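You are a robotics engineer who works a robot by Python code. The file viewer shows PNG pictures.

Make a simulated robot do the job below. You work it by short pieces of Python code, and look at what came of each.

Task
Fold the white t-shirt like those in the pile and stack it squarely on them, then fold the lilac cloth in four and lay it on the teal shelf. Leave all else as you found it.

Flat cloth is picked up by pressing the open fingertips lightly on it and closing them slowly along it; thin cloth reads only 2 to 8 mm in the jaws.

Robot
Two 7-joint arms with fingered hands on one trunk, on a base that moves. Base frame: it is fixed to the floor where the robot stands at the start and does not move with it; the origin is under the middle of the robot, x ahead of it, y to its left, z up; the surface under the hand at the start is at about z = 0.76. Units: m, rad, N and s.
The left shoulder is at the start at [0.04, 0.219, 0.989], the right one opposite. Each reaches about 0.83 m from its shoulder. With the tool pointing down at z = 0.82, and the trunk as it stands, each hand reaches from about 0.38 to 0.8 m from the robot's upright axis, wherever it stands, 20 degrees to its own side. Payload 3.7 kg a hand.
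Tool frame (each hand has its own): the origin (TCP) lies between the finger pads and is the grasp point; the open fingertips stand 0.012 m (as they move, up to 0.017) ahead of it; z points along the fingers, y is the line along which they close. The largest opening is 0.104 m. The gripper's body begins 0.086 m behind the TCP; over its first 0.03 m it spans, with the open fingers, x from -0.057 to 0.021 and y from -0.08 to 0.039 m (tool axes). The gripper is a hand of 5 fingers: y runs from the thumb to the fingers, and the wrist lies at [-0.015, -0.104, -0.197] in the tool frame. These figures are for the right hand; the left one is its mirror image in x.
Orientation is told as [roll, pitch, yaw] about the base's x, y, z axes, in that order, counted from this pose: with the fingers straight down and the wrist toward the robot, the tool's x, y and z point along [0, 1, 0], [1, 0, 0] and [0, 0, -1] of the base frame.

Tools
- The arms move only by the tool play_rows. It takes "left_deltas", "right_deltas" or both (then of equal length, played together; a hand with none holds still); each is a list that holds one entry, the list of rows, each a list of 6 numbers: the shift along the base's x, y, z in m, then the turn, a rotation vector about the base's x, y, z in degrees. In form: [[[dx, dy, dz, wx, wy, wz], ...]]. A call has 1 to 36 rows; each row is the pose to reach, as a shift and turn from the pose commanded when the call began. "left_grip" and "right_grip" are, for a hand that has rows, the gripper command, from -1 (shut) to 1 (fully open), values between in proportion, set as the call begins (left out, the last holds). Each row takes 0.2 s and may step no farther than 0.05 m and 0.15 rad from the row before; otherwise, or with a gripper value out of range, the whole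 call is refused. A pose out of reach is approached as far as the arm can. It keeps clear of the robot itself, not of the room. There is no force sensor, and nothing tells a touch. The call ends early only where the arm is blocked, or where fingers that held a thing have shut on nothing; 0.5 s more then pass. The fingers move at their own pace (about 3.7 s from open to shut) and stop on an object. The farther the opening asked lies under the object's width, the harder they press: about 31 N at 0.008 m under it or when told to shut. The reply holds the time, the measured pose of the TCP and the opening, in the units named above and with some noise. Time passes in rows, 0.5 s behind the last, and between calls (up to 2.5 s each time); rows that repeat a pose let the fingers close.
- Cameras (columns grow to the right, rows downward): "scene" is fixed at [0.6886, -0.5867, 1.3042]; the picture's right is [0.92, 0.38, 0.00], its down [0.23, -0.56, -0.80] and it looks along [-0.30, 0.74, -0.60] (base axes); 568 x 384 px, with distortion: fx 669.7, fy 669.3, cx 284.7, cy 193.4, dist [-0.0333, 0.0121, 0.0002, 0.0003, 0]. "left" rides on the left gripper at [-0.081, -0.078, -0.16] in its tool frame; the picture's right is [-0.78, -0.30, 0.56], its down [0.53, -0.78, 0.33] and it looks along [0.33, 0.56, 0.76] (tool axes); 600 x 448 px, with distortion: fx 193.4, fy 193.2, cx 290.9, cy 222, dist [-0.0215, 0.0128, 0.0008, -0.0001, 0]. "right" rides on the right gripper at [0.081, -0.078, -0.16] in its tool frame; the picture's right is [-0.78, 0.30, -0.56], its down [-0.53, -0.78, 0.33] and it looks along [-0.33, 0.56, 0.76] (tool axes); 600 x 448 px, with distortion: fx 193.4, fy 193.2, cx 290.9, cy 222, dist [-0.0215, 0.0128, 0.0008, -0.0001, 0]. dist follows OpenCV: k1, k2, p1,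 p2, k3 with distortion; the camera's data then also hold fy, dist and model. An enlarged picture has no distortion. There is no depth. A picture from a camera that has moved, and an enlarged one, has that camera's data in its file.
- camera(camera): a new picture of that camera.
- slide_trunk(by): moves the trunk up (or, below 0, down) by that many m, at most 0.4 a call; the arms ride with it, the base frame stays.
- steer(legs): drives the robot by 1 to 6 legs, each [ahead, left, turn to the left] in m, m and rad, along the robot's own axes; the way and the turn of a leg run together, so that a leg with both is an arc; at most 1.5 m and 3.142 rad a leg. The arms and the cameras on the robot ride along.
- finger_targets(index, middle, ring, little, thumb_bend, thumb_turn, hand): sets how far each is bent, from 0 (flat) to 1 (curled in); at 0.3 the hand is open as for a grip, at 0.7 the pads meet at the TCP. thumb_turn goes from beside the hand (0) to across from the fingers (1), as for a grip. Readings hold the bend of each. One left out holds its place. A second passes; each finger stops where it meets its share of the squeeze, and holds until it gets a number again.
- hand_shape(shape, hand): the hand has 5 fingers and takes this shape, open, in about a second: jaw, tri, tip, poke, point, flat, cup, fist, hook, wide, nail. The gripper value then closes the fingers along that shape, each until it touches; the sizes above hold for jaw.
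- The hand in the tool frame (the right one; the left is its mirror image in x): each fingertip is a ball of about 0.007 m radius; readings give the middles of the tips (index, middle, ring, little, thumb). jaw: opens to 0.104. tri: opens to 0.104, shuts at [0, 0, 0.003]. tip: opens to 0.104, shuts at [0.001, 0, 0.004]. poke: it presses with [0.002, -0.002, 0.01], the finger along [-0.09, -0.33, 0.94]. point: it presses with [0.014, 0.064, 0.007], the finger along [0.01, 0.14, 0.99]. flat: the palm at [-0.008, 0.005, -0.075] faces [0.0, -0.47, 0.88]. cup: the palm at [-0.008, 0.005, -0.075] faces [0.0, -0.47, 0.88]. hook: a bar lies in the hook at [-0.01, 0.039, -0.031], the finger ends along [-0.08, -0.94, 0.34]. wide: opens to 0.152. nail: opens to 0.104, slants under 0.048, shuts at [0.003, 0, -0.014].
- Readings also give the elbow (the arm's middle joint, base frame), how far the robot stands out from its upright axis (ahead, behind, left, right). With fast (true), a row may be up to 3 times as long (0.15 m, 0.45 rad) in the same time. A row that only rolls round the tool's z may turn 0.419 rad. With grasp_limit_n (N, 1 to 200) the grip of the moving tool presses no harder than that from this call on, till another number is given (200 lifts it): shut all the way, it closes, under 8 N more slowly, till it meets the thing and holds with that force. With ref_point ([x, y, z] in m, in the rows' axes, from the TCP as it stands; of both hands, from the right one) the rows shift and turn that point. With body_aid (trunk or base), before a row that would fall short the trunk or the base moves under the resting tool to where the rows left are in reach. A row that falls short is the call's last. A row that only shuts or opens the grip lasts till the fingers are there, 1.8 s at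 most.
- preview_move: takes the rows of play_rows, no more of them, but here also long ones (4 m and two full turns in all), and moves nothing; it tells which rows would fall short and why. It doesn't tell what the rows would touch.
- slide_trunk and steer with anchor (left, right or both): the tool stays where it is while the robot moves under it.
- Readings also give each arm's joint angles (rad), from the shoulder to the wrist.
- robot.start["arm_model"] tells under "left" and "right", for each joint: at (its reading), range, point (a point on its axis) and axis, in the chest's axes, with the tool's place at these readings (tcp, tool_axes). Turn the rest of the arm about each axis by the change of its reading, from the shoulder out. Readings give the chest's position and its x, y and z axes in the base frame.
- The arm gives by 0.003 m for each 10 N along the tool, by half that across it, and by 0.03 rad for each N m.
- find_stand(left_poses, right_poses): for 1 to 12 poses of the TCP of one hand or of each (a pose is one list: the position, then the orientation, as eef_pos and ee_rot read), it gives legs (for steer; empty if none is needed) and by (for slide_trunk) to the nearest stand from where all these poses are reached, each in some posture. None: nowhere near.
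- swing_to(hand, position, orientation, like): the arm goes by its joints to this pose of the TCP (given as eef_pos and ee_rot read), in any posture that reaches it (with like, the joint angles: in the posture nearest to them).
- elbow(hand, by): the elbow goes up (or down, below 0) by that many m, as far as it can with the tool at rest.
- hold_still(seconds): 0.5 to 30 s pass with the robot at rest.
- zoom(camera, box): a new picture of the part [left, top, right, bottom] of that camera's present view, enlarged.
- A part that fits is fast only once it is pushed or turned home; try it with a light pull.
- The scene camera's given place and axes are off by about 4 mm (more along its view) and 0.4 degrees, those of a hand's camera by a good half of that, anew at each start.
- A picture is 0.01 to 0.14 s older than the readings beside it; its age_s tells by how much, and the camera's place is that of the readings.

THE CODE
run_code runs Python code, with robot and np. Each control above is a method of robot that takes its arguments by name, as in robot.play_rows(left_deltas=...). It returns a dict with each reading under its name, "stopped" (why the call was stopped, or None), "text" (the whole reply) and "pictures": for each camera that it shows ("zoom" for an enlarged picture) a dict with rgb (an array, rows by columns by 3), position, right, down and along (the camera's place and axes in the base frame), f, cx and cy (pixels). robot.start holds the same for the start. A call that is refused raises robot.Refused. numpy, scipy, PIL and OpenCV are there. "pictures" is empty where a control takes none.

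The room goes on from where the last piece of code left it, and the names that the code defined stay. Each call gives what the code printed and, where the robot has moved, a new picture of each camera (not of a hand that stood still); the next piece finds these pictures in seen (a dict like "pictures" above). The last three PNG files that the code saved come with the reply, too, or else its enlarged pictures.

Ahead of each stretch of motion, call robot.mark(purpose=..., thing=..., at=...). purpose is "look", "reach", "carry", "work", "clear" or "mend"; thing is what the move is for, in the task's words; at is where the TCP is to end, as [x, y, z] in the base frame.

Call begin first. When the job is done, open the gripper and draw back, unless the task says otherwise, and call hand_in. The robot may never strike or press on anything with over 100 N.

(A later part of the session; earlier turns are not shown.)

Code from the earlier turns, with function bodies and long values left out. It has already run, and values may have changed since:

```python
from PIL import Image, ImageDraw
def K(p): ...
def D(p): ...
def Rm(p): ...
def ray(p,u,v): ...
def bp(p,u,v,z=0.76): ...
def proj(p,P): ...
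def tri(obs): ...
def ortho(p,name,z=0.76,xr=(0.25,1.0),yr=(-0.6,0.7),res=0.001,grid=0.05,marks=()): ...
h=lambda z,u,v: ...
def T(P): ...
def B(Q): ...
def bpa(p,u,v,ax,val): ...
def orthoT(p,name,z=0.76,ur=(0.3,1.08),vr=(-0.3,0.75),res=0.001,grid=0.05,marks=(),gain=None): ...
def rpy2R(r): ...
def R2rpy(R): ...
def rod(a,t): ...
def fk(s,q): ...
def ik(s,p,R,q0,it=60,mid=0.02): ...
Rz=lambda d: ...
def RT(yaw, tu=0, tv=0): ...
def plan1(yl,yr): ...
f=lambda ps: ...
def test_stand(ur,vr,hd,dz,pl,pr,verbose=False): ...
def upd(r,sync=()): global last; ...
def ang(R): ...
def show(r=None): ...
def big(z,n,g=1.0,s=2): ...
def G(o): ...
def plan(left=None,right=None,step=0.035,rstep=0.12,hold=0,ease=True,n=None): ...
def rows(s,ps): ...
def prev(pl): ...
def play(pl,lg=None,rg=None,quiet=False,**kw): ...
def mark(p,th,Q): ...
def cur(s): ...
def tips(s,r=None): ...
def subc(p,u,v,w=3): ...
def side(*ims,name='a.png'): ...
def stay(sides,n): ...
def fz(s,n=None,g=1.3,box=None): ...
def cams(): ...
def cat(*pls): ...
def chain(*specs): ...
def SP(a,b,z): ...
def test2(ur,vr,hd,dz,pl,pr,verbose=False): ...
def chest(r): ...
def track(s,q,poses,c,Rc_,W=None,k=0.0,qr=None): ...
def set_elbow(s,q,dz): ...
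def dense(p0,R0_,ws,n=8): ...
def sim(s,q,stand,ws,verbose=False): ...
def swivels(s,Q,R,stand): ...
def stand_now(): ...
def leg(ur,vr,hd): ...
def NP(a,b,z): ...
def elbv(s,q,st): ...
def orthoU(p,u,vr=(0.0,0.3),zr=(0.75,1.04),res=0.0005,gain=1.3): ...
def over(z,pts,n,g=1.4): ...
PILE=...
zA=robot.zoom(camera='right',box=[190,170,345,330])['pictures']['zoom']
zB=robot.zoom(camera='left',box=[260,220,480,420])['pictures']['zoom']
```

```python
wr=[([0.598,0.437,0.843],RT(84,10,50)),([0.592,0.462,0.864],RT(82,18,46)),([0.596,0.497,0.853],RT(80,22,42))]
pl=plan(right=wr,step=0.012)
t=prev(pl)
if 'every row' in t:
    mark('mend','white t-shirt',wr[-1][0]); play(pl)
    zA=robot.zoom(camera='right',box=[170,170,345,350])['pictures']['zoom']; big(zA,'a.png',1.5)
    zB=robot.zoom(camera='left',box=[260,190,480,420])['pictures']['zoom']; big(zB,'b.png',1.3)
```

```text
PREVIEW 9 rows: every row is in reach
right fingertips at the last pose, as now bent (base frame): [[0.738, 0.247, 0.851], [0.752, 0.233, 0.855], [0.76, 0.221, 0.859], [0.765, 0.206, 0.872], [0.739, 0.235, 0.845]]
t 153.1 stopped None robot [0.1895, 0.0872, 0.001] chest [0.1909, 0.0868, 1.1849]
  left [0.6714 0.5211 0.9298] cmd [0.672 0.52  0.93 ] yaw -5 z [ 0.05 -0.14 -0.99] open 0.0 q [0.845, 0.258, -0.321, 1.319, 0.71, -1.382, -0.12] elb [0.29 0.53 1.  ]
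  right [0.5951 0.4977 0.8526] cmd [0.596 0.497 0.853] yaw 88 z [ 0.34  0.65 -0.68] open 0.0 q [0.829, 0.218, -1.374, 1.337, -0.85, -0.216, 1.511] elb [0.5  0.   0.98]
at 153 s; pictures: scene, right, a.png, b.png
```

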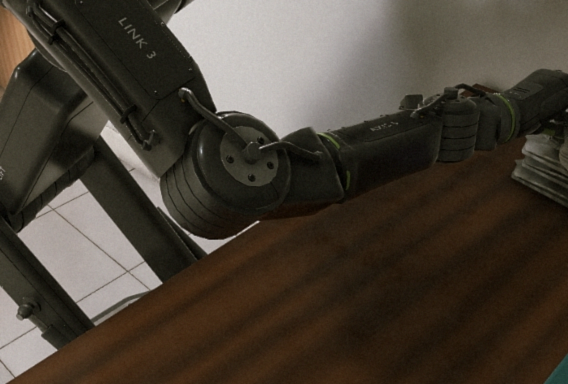

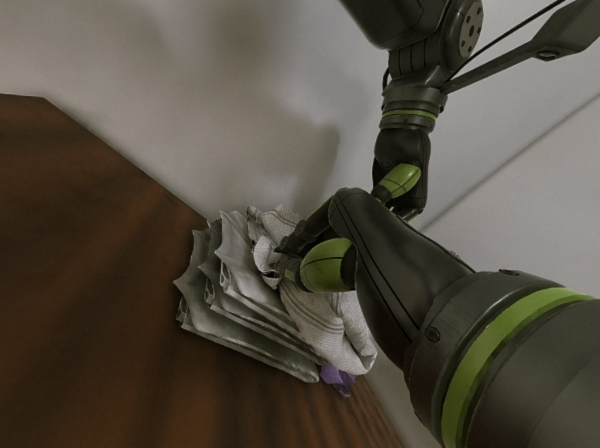

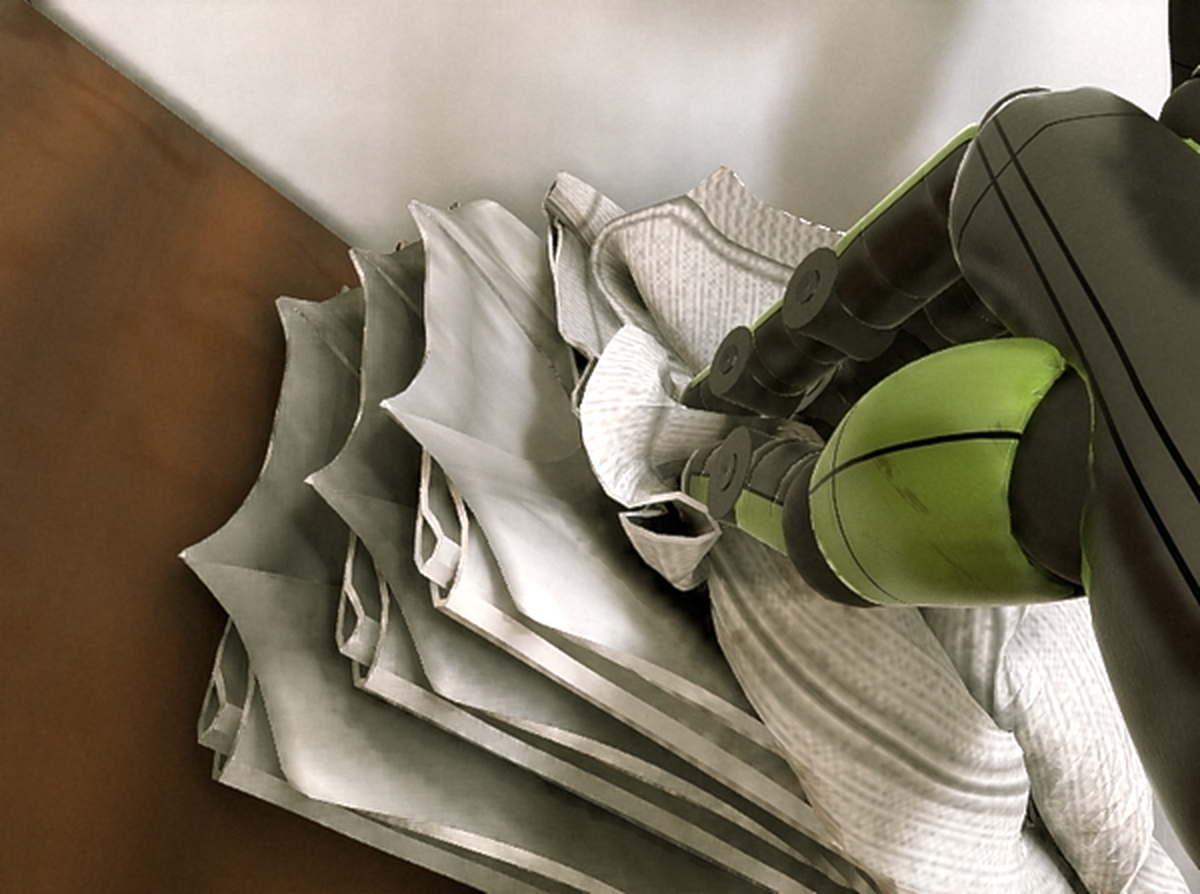

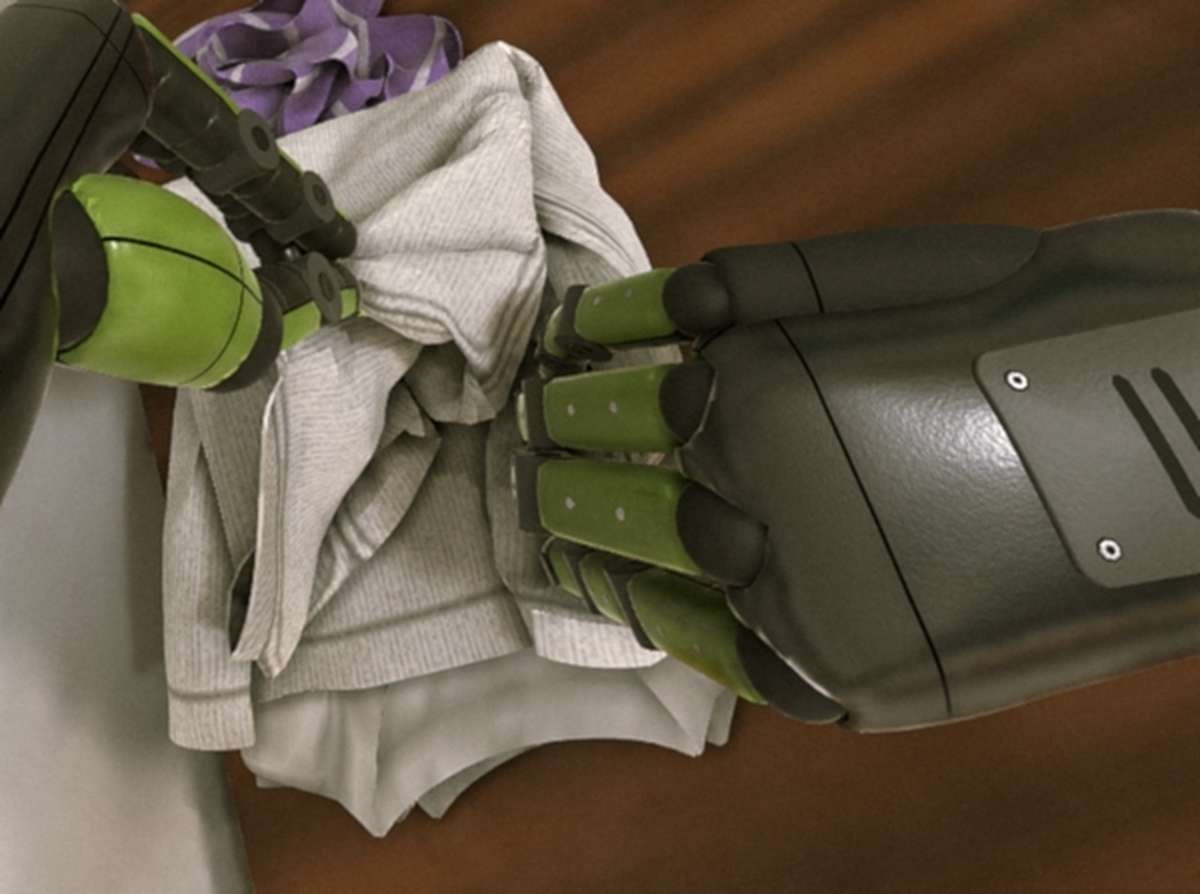

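```python
mark('mend','white t-shirt',[0.588,0.512,0.847])
play(plan(right=[([0.589,0.508,0.857],RT(80,24,36)),([0.588,0.514,0.845],RT(80,24,32))],step=0.01),quiet=True)
pl=chain(dict(right=[([0.588,0.517,0.852],None)],n=4,ease=False),dict(right=[([0.575,0.505,0.885],None),([0.54,0.36,0.93],RT(62,18,32))],step=0.025))
t=prev(pl)
if 'every row' in t:
    mark('clear','white t-shirt',[0.54,0.36,0.93]); play(pl,rg=G(0.026))
    zA=robot.zoom(camera='right',box=[150,120,345,330])['pictures']['zoom']; big(zA,'a.png',1.5)
    zB=robot.zoom(camera='left',box=[260,190,480,420])['pictures']['zoom']; big(zB,'b.png',1.3)
```

```text
PREVIEW 13 rows: every row is in reach
right fingertips at the last pose, as now bent (base frame): [[0.637, 0.142, 0.929], [0.647, 0.124, 0.928], [0.653, 0.11, 0.93], [0.657, 0.094, 0.942], [0.634, 0.13, 0.923]]
t 157.7 stopped None robot [0.1895, 0.0872, 0.003] chest [0.1908, 0.0863, 1.1851]
  left [0.6717 0.5208 0.9298] cmd [0.672 0.52  0.93 ] yaw -5 z [ 0.05 -0.14 -0.99] open 0.0 q [0.846, 0.258, -0.323, 1.316, 0.71, -1.381, -0.12] elb [0.29 0.53 1.  ]
  right [0.5395 0.3612 0.93  ] cmd [0.54 0.36 0.93] yaw 63 z [ 0.29  0.52 -0.8 ] open 0.0259 q [1.112, 0.614, -1.67, 2.142, -0.23, -0.883, 1.443] elb [ 0.55 -0.1   1.06]
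at 158 s; pictures: scene, right, a.png, b.png
```

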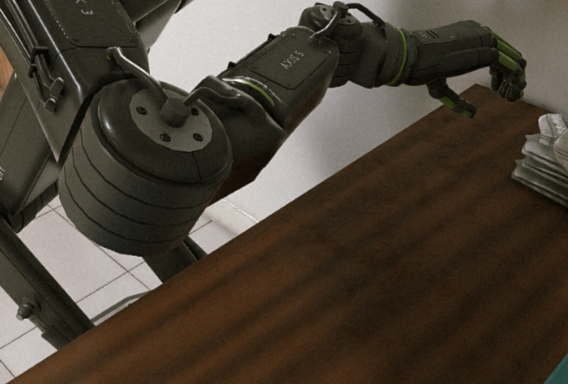

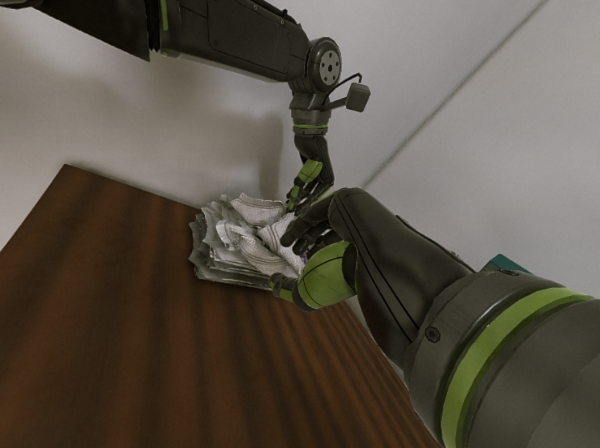

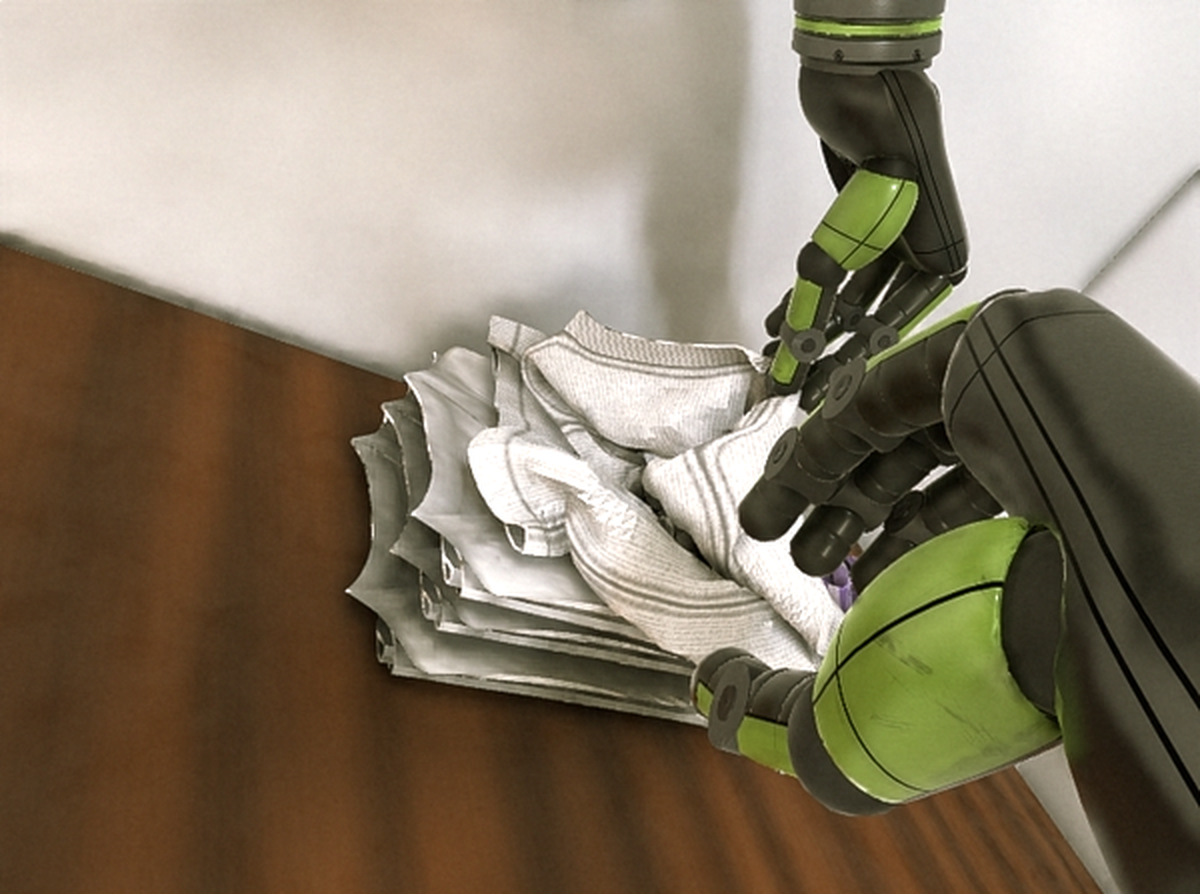

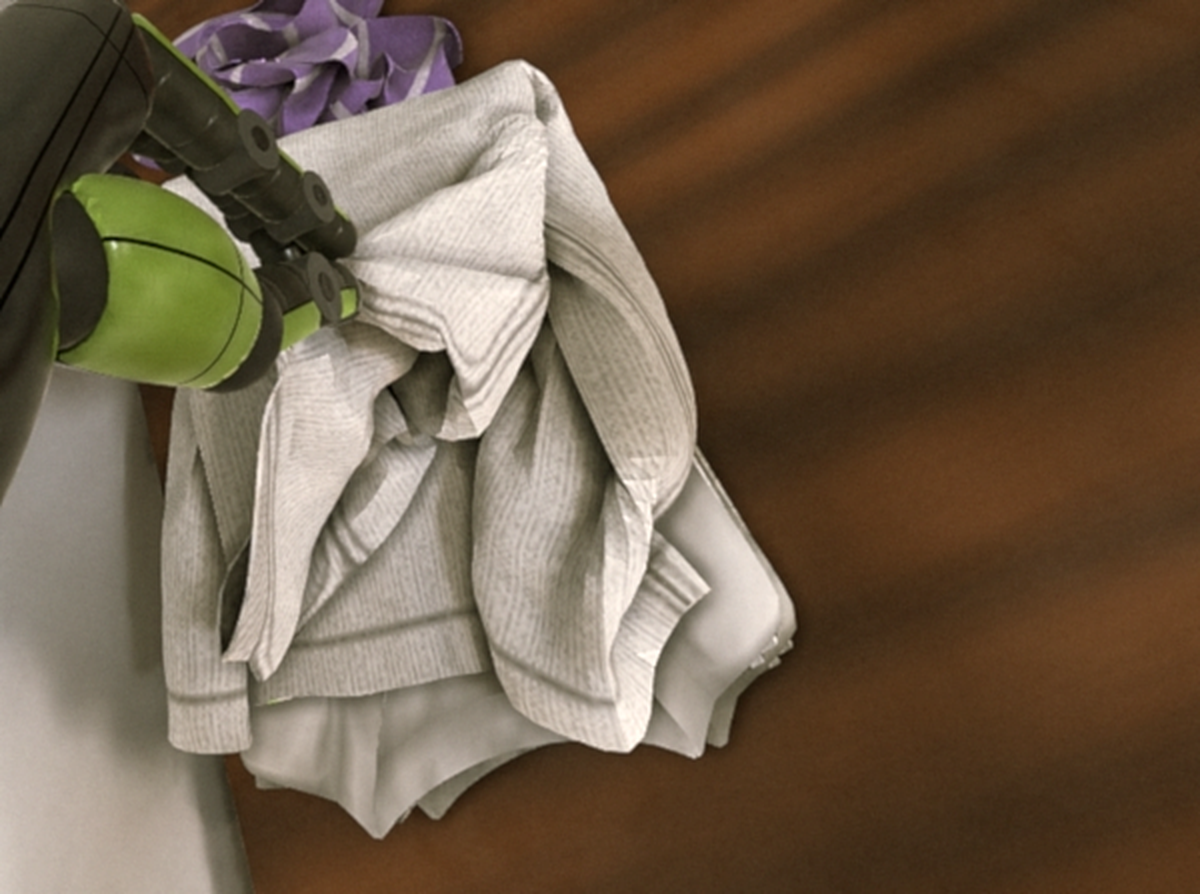

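```python
for k,o in {'top tip R':[h(zA,410,514),h(zB,697,756)],'top tip L':[h(zA,405,375),h(zB,379,837)],'pile hem corner R':[h(zA,457,597),h(zB,777,650)],'hemL':[h(zA,491,317),h(zB,170,745)],'hem corner':[h(zA,525,555),h(zB,708,592)],'hem hump':[h(zA,475,440),h(zB,630,750)],'collar tip L':[h(zA,581,312),h(zB,265,678)]}.items():
    X,e=tri(o); print(k,T(X),np.round(e,4))
V18=cams()
kw6=dict(ur=(0.50,0.84),vr=(0.38,0.70),res=0.0006,z=0.825,gain=1.4,grid=0.025)
side(*[orthoT(V18[c],None,**kw6) for c in ('left','right')],name='b.png')
```

```text
top tip R [0.5442 0.5121 0.804 ] [0.0026 0.0026]
top tip L [0.5557 0.6108 0.8065] [0.0025 0.0025]
pile hem corner R [0.5586 0.4769 0.7992] [0.0008 0.0008]
hemL [0.5994 0.6612 0.831 ] [0.0019 0.0019]
hem corner [0.5771 0.4837 0.8207] [0.0006 0.0006]
hem hump [0.5538 0.5214 0.8402] [0.0028 0.0028]
collar tip L [0.599  0.5903 0.884 ] [0.0017 0.0017]
at 158 s; pictures: b.png
```

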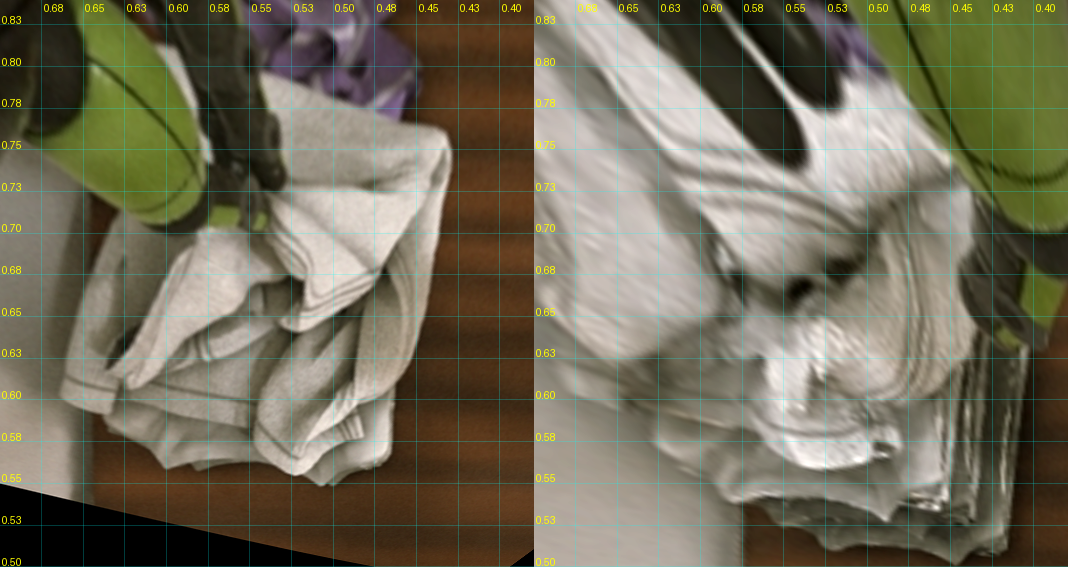

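```python
RP=RT(70,20,20)
pl=chain(dict(right=[([0.56,0.46,0.875],RP),([0.571,0.485,0.845],RP)],step=0.025),dict(right=[([0.571,0.486,0.827],None)],n=3,ease=False))
t=prev(pl)
if 'every row' in t:
    mark('mend','pile',[0.571,0.486,0.827]); play(pl,rg=G(0.004))
    print(tips('right'))
    zA=robot.zoom(camera='right',box=[170,170,345,380])['pictures']['zoom']; big(zA,'a.png',1.5)
```

```text
PREVIEW 11 rows: every row is in reach
right fingertips at the last pose, as now bent (base frame): [[0.72, 0.255, 0.831], [0.732, 0.244, 0.834], [0.742, 0.231, 0.841], [0.748, 0.221, 0.855], [0.701, 0.222, 0.815]]
t 160.4 stopped None robot [0.1894, 0.0872, 0.001] chest [0.1886, 0.0858, 1.1858]
  left [0.6708 0.52   0.9305] cmd [0.672 0.52  0.93 ] yaw -5 z [ 0.05 -0.14 -0.99] open 0.0 q [0.846, 0.257, -0.323, 1.311, 0.71, -1.377, -0.124] elb [0.29 0.53 1.  ]
  right [0.5684 0.4866 0.8346] cmd [0.571 0.486 0.827] yaw 73 z [ 0.34  0.34 -0.88] open 0.0046 q [1.175, 0.134, -1.796, 1.468, -0.021, -0.709, 1.274] elb [0.54 0.05 1.06]
[[0.5671 0.4976 0.8338]
 [0.5828 0.4916 0.8374]
 [0.596  0.4853 0.8454]
 [0.6057 0.477  0.8592]
 [0.5695 0.4825 0.8326]]
at 161 s; pictures: scene, right, a.png
```

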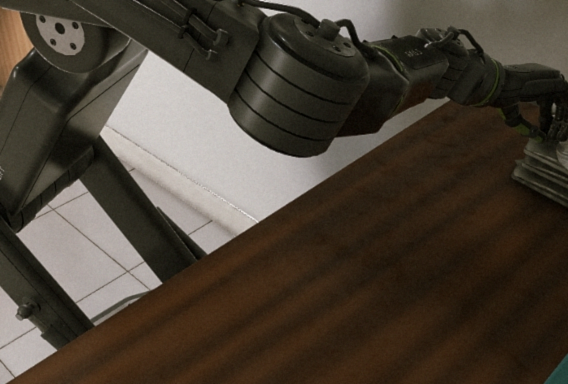

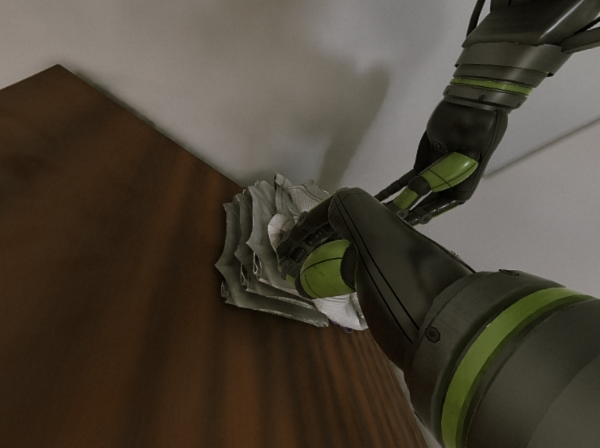

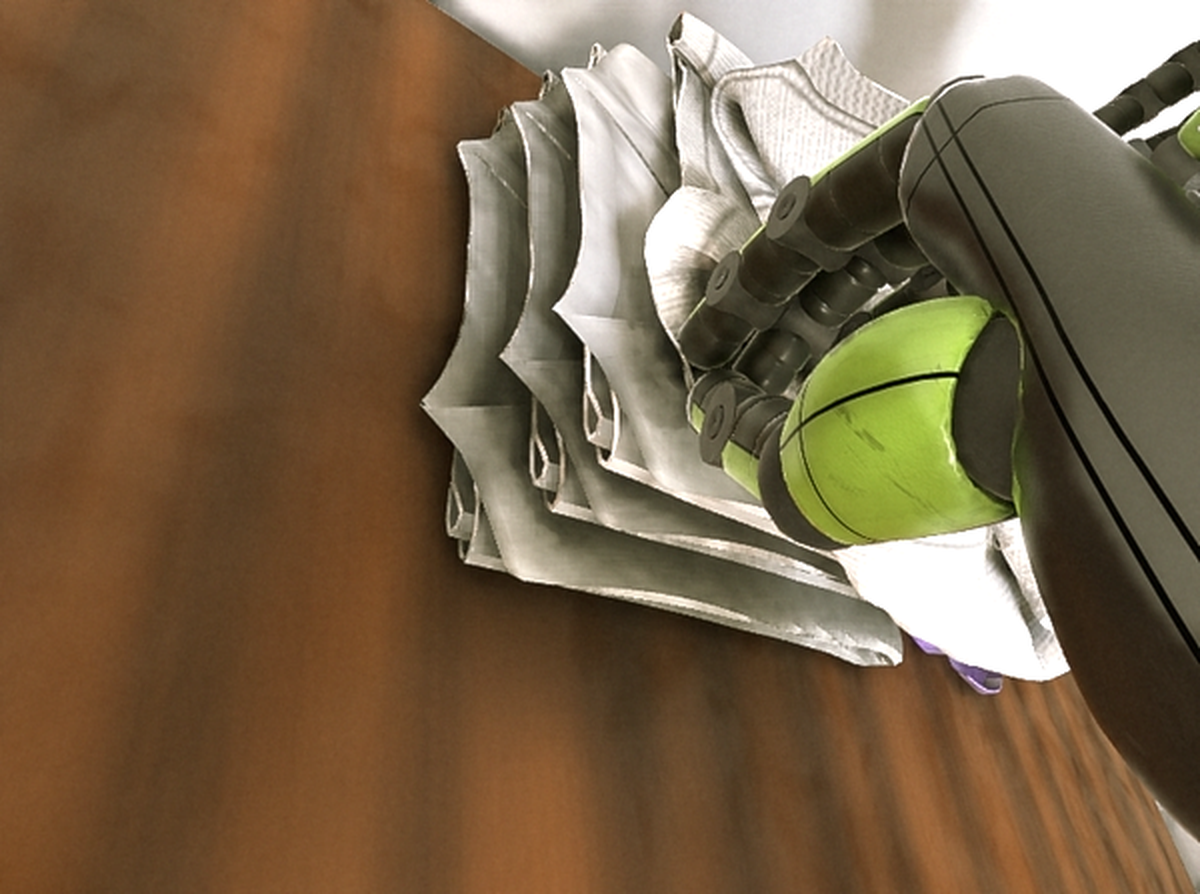

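```python
mark('mend','pile',[0.574,0.459,0.8335])
pl=chain(dict(right=[([0.570,0.486,0.8335],None)],n=1,ease=False),dict(right=[([0.574,0.459,0.8335],None)],n=5,ease=False))
play(pl)
zA=robot.zoom(camera='right',box=[170,150,345,360])['pictures']['zoom']; over(zA,PILE,'a.png')
zB=robot.zoom(camera='left',box=[260,190,480,420])['pictures']['zoom']; over(zB,PILE,'b.png',1.3)
```

```text
t 162.5 stopped None robot [0.1895, 0.0872, 0.001] chest [0.191, 0.0868, 1.1847]
  left [0.6715 0.5209 0.9301] cmd [0.672 0.52  0.93 ] yaw -5 z [ 0.05 -0.14 -0.99] open 0.0 q [0.845, 0.258, -0.321, 1.319, 0.71, -1.382, -0.12] elb [0.29 0.53 0.99]
  right [0.5725 0.4597 0.8334] cmd [0.574  0.459  0.8335] yaw 73 z [ 0.33  0.33 -0.88] open 0.0042 q [1.182, 0.22, -1.806, 1.569, -0.04, -0.728, 1.286] elb [0.55 0.02 1.06]
at 163 s; pictures: scene, right, a.png, b.png
```

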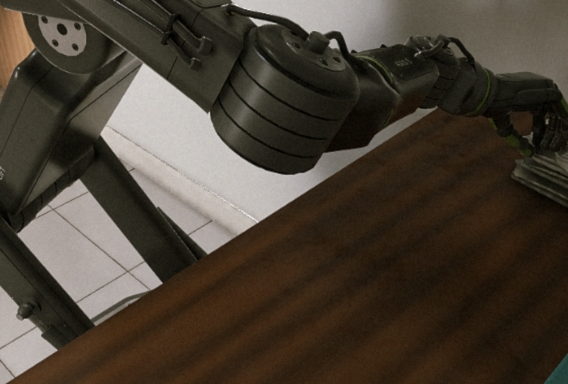

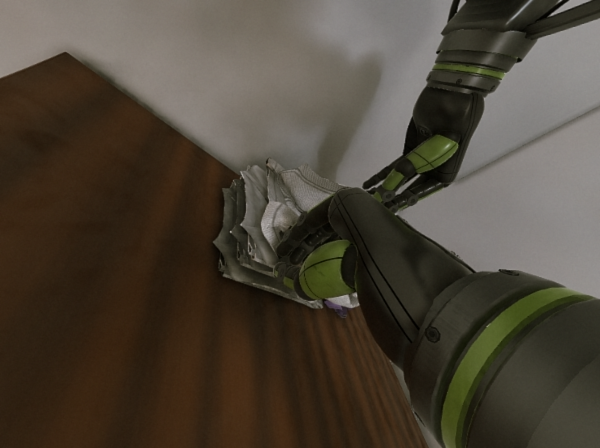

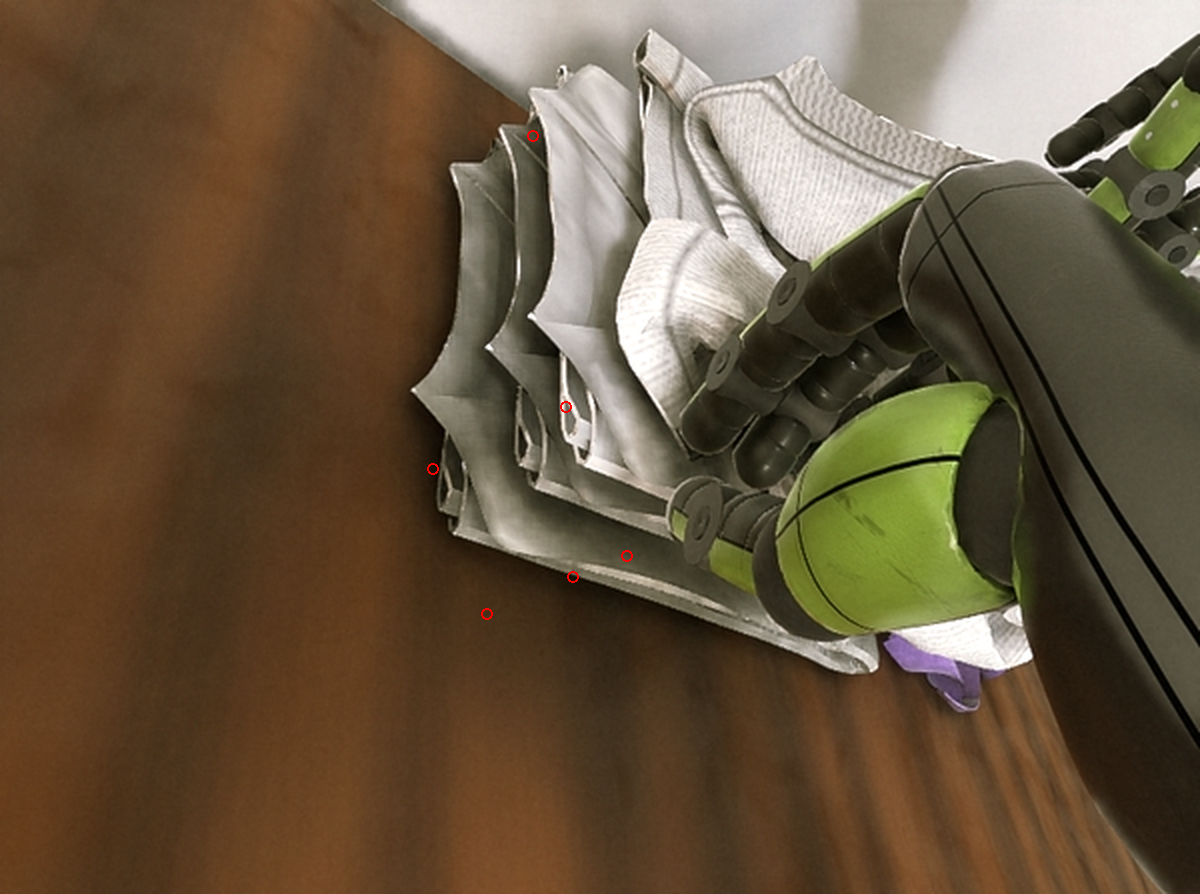

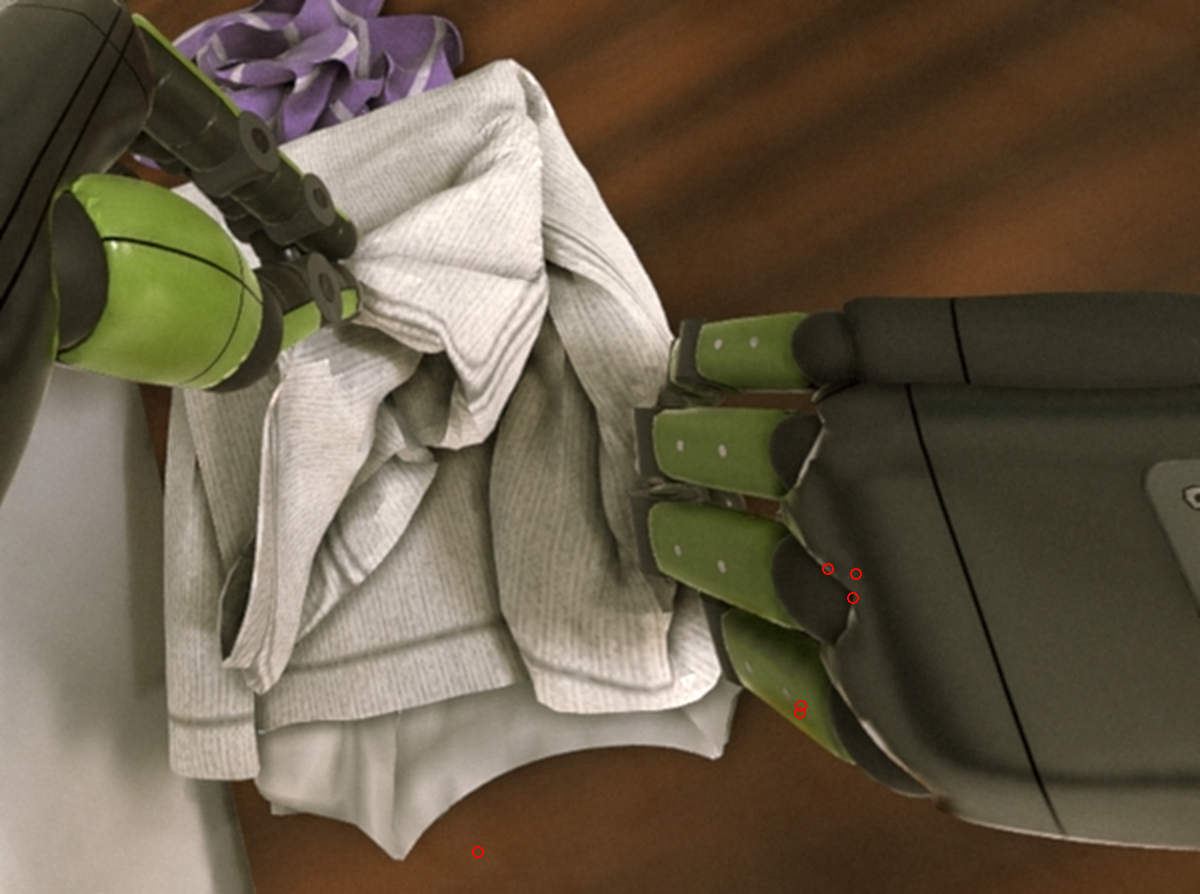

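```python
mark('clear','pile',[0.54,0.36,0.93])
play(plan(right=[([0.568,0.455,0.872],None),([0.54,0.36,0.93],RT(62,18,32))],step=0.03))
zA=robot.zoom(camera='right',box=[150,120,345,330])['pictures']['zoom']; big(zA,'a.png',1.5)
zB=robot.zoom(camera='left',box=[260,190,480,420])['pictures']['zoom']; big(zB,'b.png',1.3)
V18=cams()
side(*[orthoT(V18[c],None,**kw6) for c in ('left','right')],name='c.png')
```

```text
t 166.0 stopped None robot [0.1895, 0.0872, 0.001] chest [0.1906, 0.0862, 1.1853]
  left [0.6715 0.5204 0.9301] cmd [0.672 0.52  0.93 ] yaw -5 z [ 0.05 -0.14 -0.99] open 0.0 q [0.845, 0.258, -0.323, 1.318, 0.71, -1.381, -0.12] elb [0.29 0.53 0.99]
  right [0.5398 0.3609 0.9298] cmd [0.54 0.36 0.93] yaw 62 z [ 0.29  0.52 -0.8 ] open 0.0042 q [1.117, 0.611, -1.677, 2.142, -0.227, -0.892, 1.45] elb [ 0.55 -0.1   1.06]
at 166 s; pictures: scene, right, a.png, b.png, c.png
```

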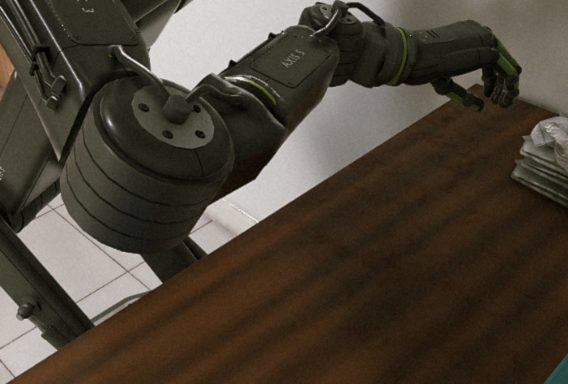

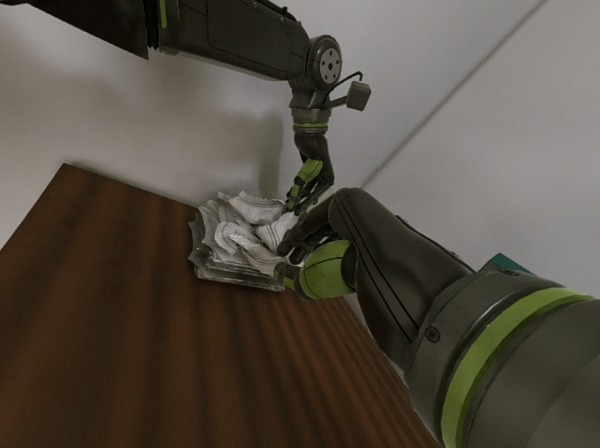

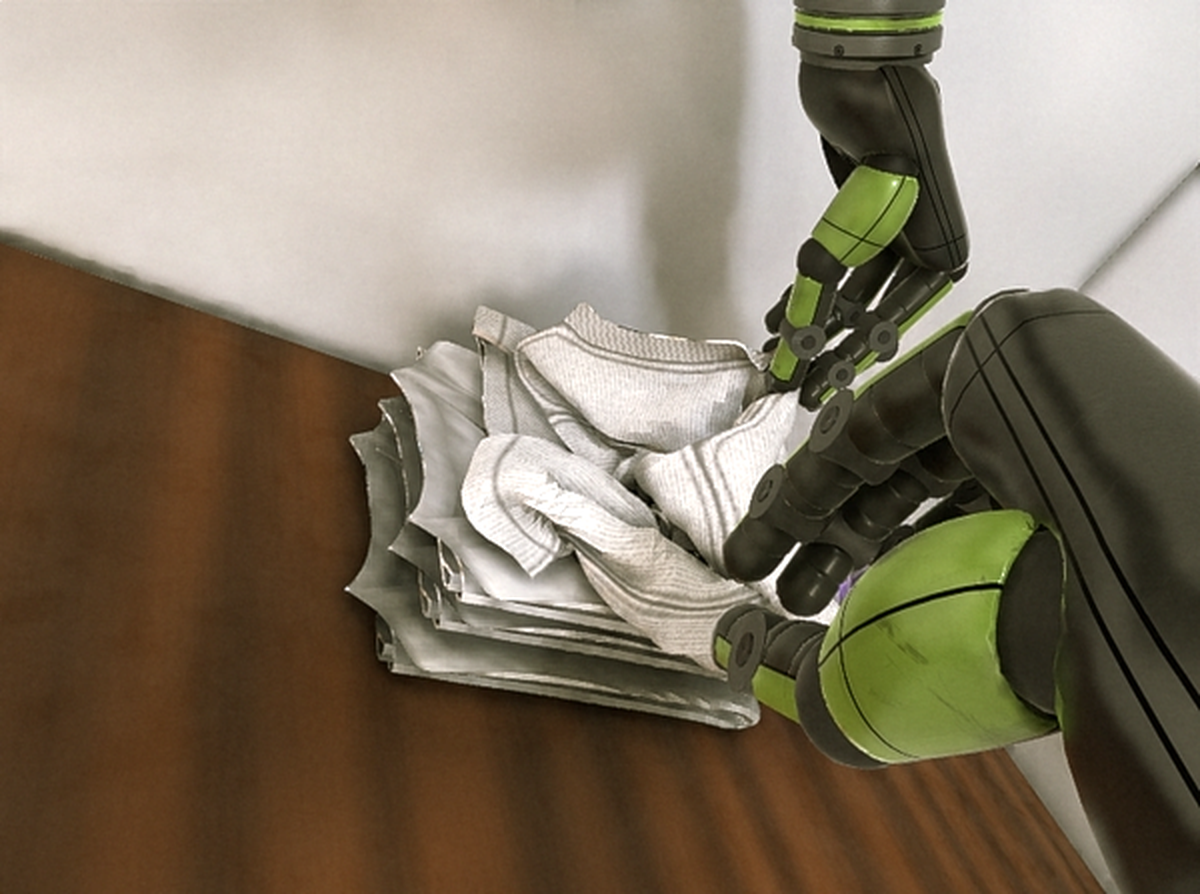

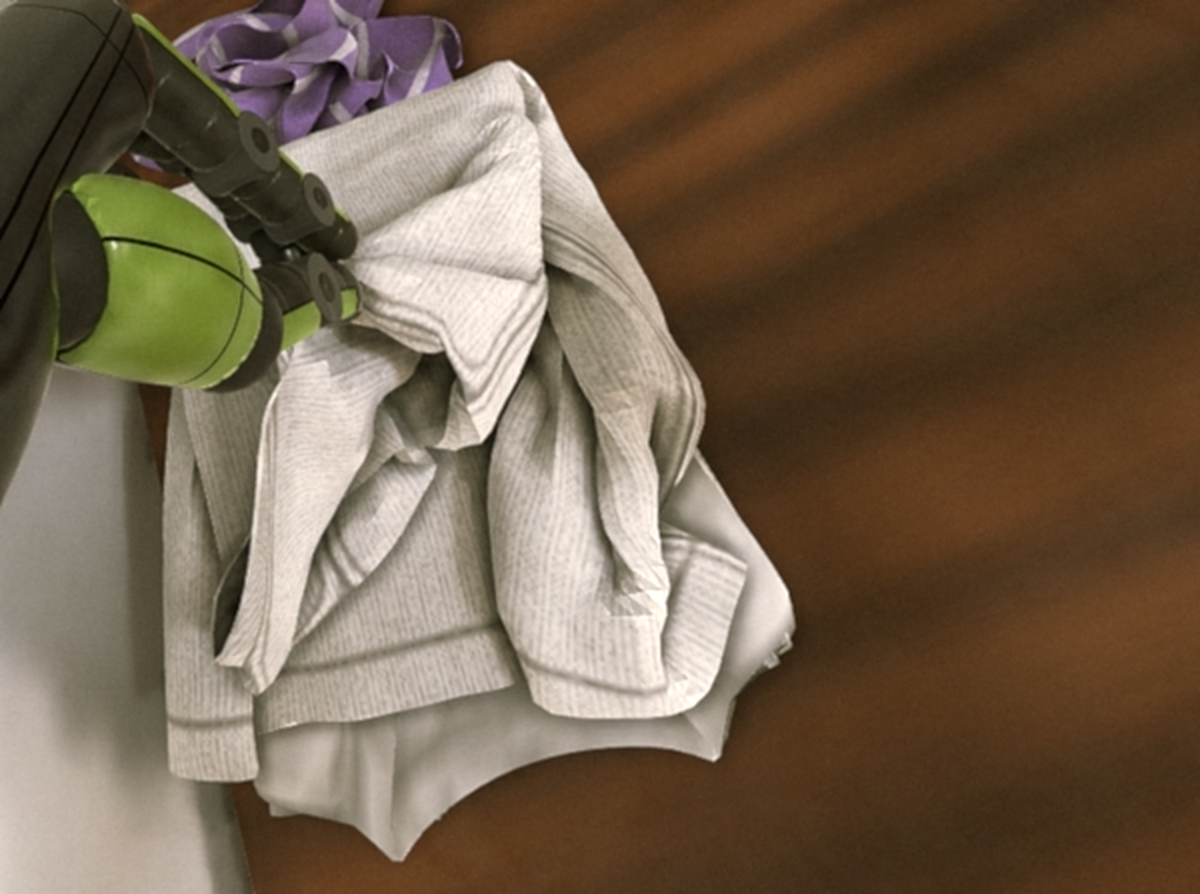

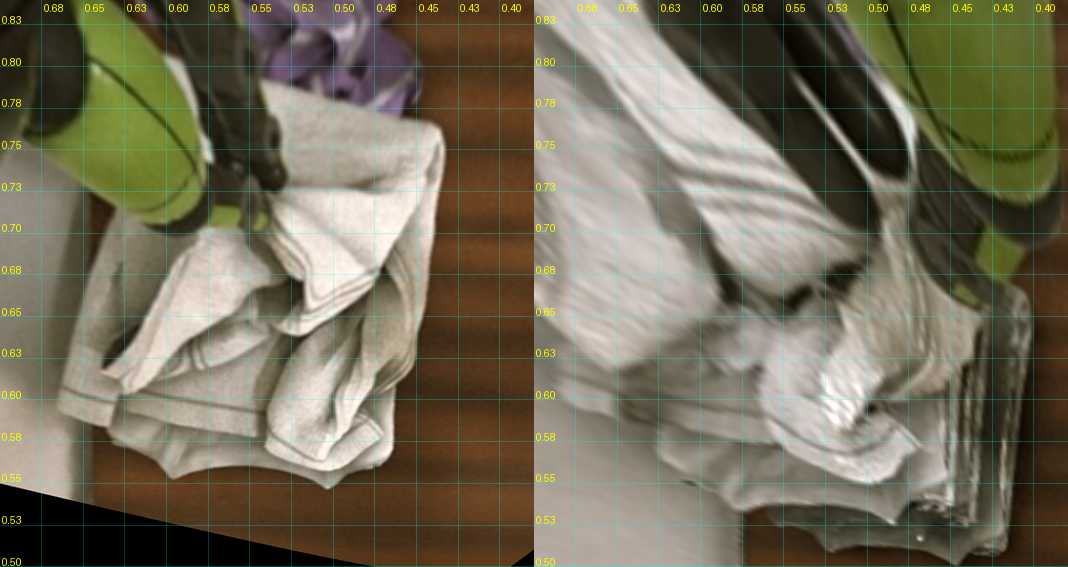

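```python
show()
import inspect
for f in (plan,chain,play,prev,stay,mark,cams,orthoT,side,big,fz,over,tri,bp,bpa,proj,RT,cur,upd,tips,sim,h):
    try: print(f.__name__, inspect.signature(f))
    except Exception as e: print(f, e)
print(kw6)
print(PILE)
c=cams()
print(type(c), c.keys() if hasattr(c,'keys') else len(c))
```

```text
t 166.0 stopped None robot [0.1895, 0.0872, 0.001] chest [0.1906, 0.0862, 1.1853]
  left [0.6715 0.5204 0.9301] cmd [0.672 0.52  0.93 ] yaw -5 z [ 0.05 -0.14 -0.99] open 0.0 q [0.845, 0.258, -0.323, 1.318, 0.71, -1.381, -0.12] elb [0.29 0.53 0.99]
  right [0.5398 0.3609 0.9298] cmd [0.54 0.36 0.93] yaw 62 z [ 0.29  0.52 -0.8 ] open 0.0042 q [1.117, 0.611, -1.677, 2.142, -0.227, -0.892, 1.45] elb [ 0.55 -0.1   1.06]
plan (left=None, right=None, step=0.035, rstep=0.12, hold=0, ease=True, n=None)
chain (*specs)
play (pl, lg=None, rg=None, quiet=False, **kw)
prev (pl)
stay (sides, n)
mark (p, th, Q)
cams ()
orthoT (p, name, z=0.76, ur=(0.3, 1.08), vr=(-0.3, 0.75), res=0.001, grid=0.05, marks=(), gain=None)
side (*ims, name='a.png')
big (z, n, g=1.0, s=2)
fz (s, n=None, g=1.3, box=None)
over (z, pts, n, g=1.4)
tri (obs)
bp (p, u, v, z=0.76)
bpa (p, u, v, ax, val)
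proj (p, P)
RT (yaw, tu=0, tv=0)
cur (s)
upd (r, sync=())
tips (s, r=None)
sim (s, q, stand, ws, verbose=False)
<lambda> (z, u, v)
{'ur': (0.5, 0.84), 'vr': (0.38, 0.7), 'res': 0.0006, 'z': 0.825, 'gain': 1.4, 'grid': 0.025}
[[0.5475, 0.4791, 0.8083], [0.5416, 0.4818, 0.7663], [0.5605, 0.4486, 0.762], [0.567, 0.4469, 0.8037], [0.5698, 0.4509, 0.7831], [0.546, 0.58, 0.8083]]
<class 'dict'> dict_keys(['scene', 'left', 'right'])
at 166 s; pictures: none, as the robot has not moved
```

```python
from PIL import Image
Image.fromarray(c['scene']['rgb']).resize((1136,768),Image.LANCZOS).save('s.png')
Image.fromarray(c['left']['rgb']).resize((1200,896),Image.LANCZOS).save('l.png')
Image.fromarray(c['right']['rgb']).resize((1200,896),Image.LANCZOS).save('r.png')
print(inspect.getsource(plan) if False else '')
```

```text
at 166 s; pictures: s.png, l.png, r.png
```

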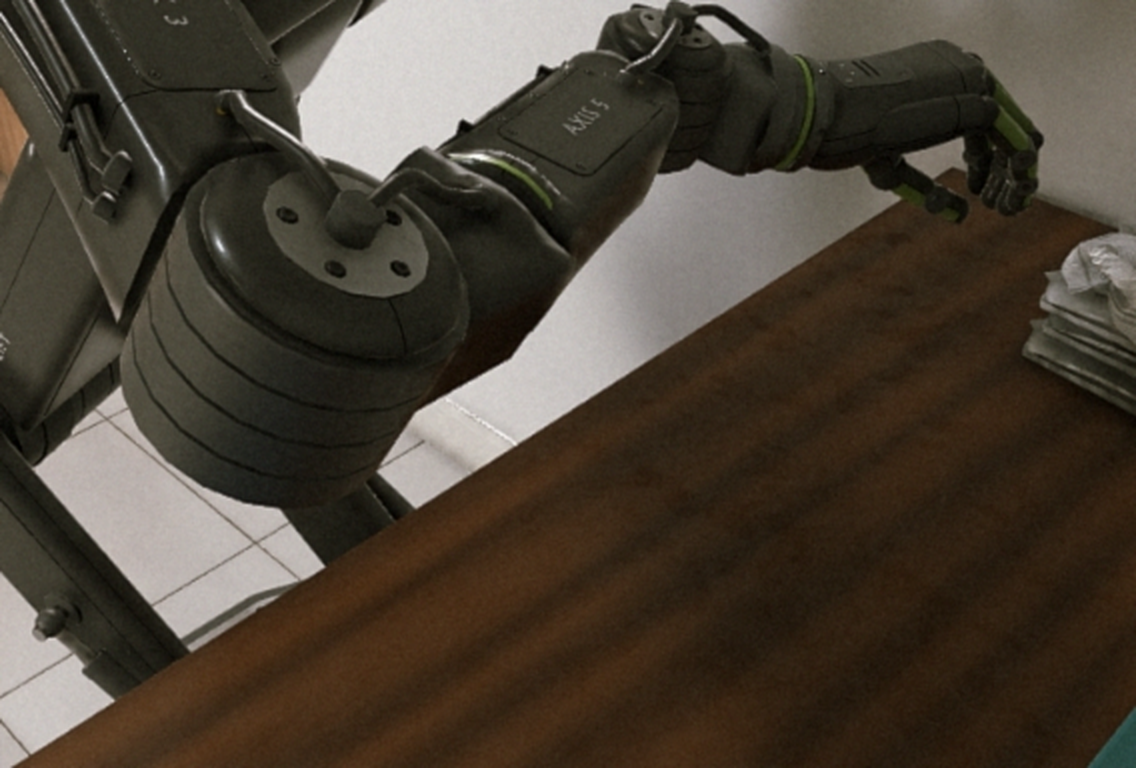

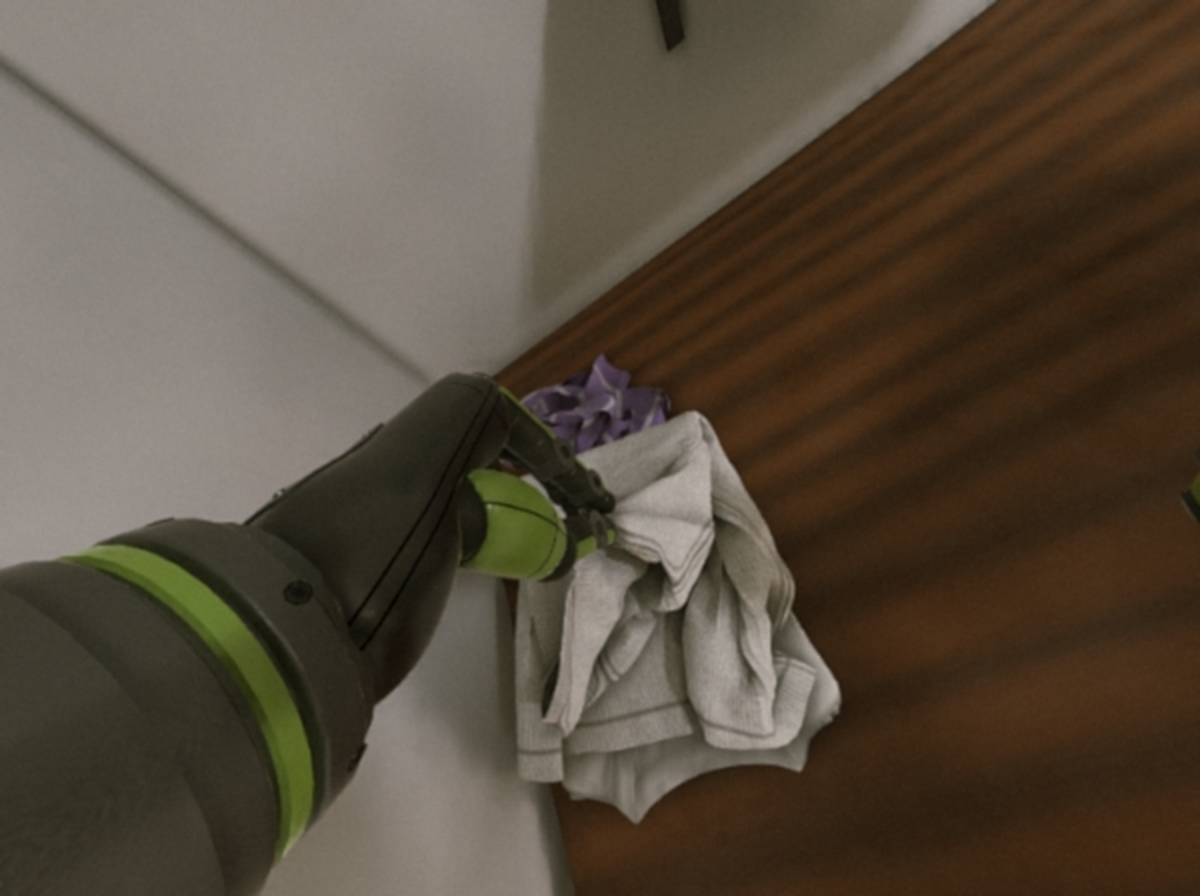

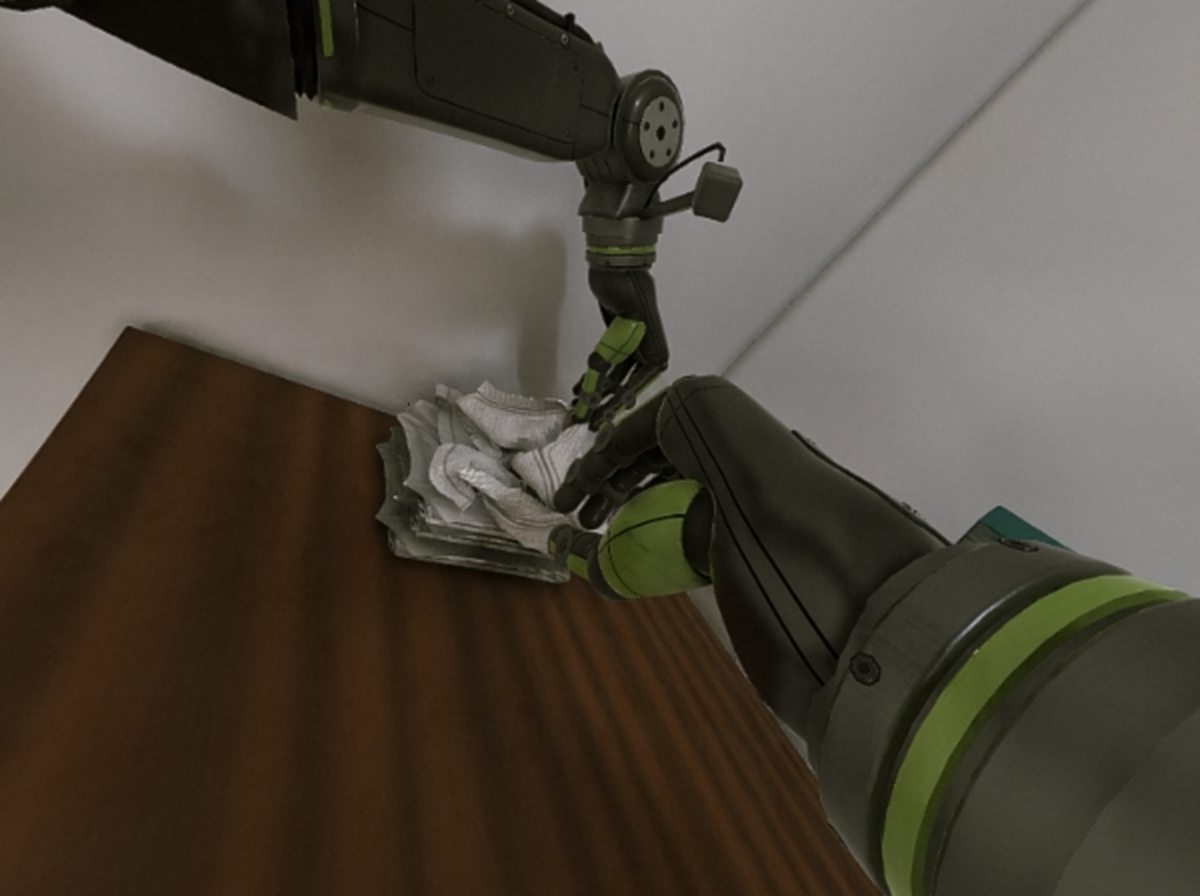

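```python
zl=robot.zoom(camera='left',box=[230,170,450,420])['pictures']['zoom']
zr=robot.zoom(camera='right',box=[170,170,330,300])['pictures']['zoom']
big(zl,'zl.png',1.3); big(zr,'zr.png',1.3)
o=orthoT(zl,'o.png',**{**kw6,'z':0.835})
print(zl['rgb'].shape, zr['rgb'].shape)
```

```text
(447, 600, 3) (447, 600, 3)
at 166 s; pictures: zl.png, zr.png, o.png
```

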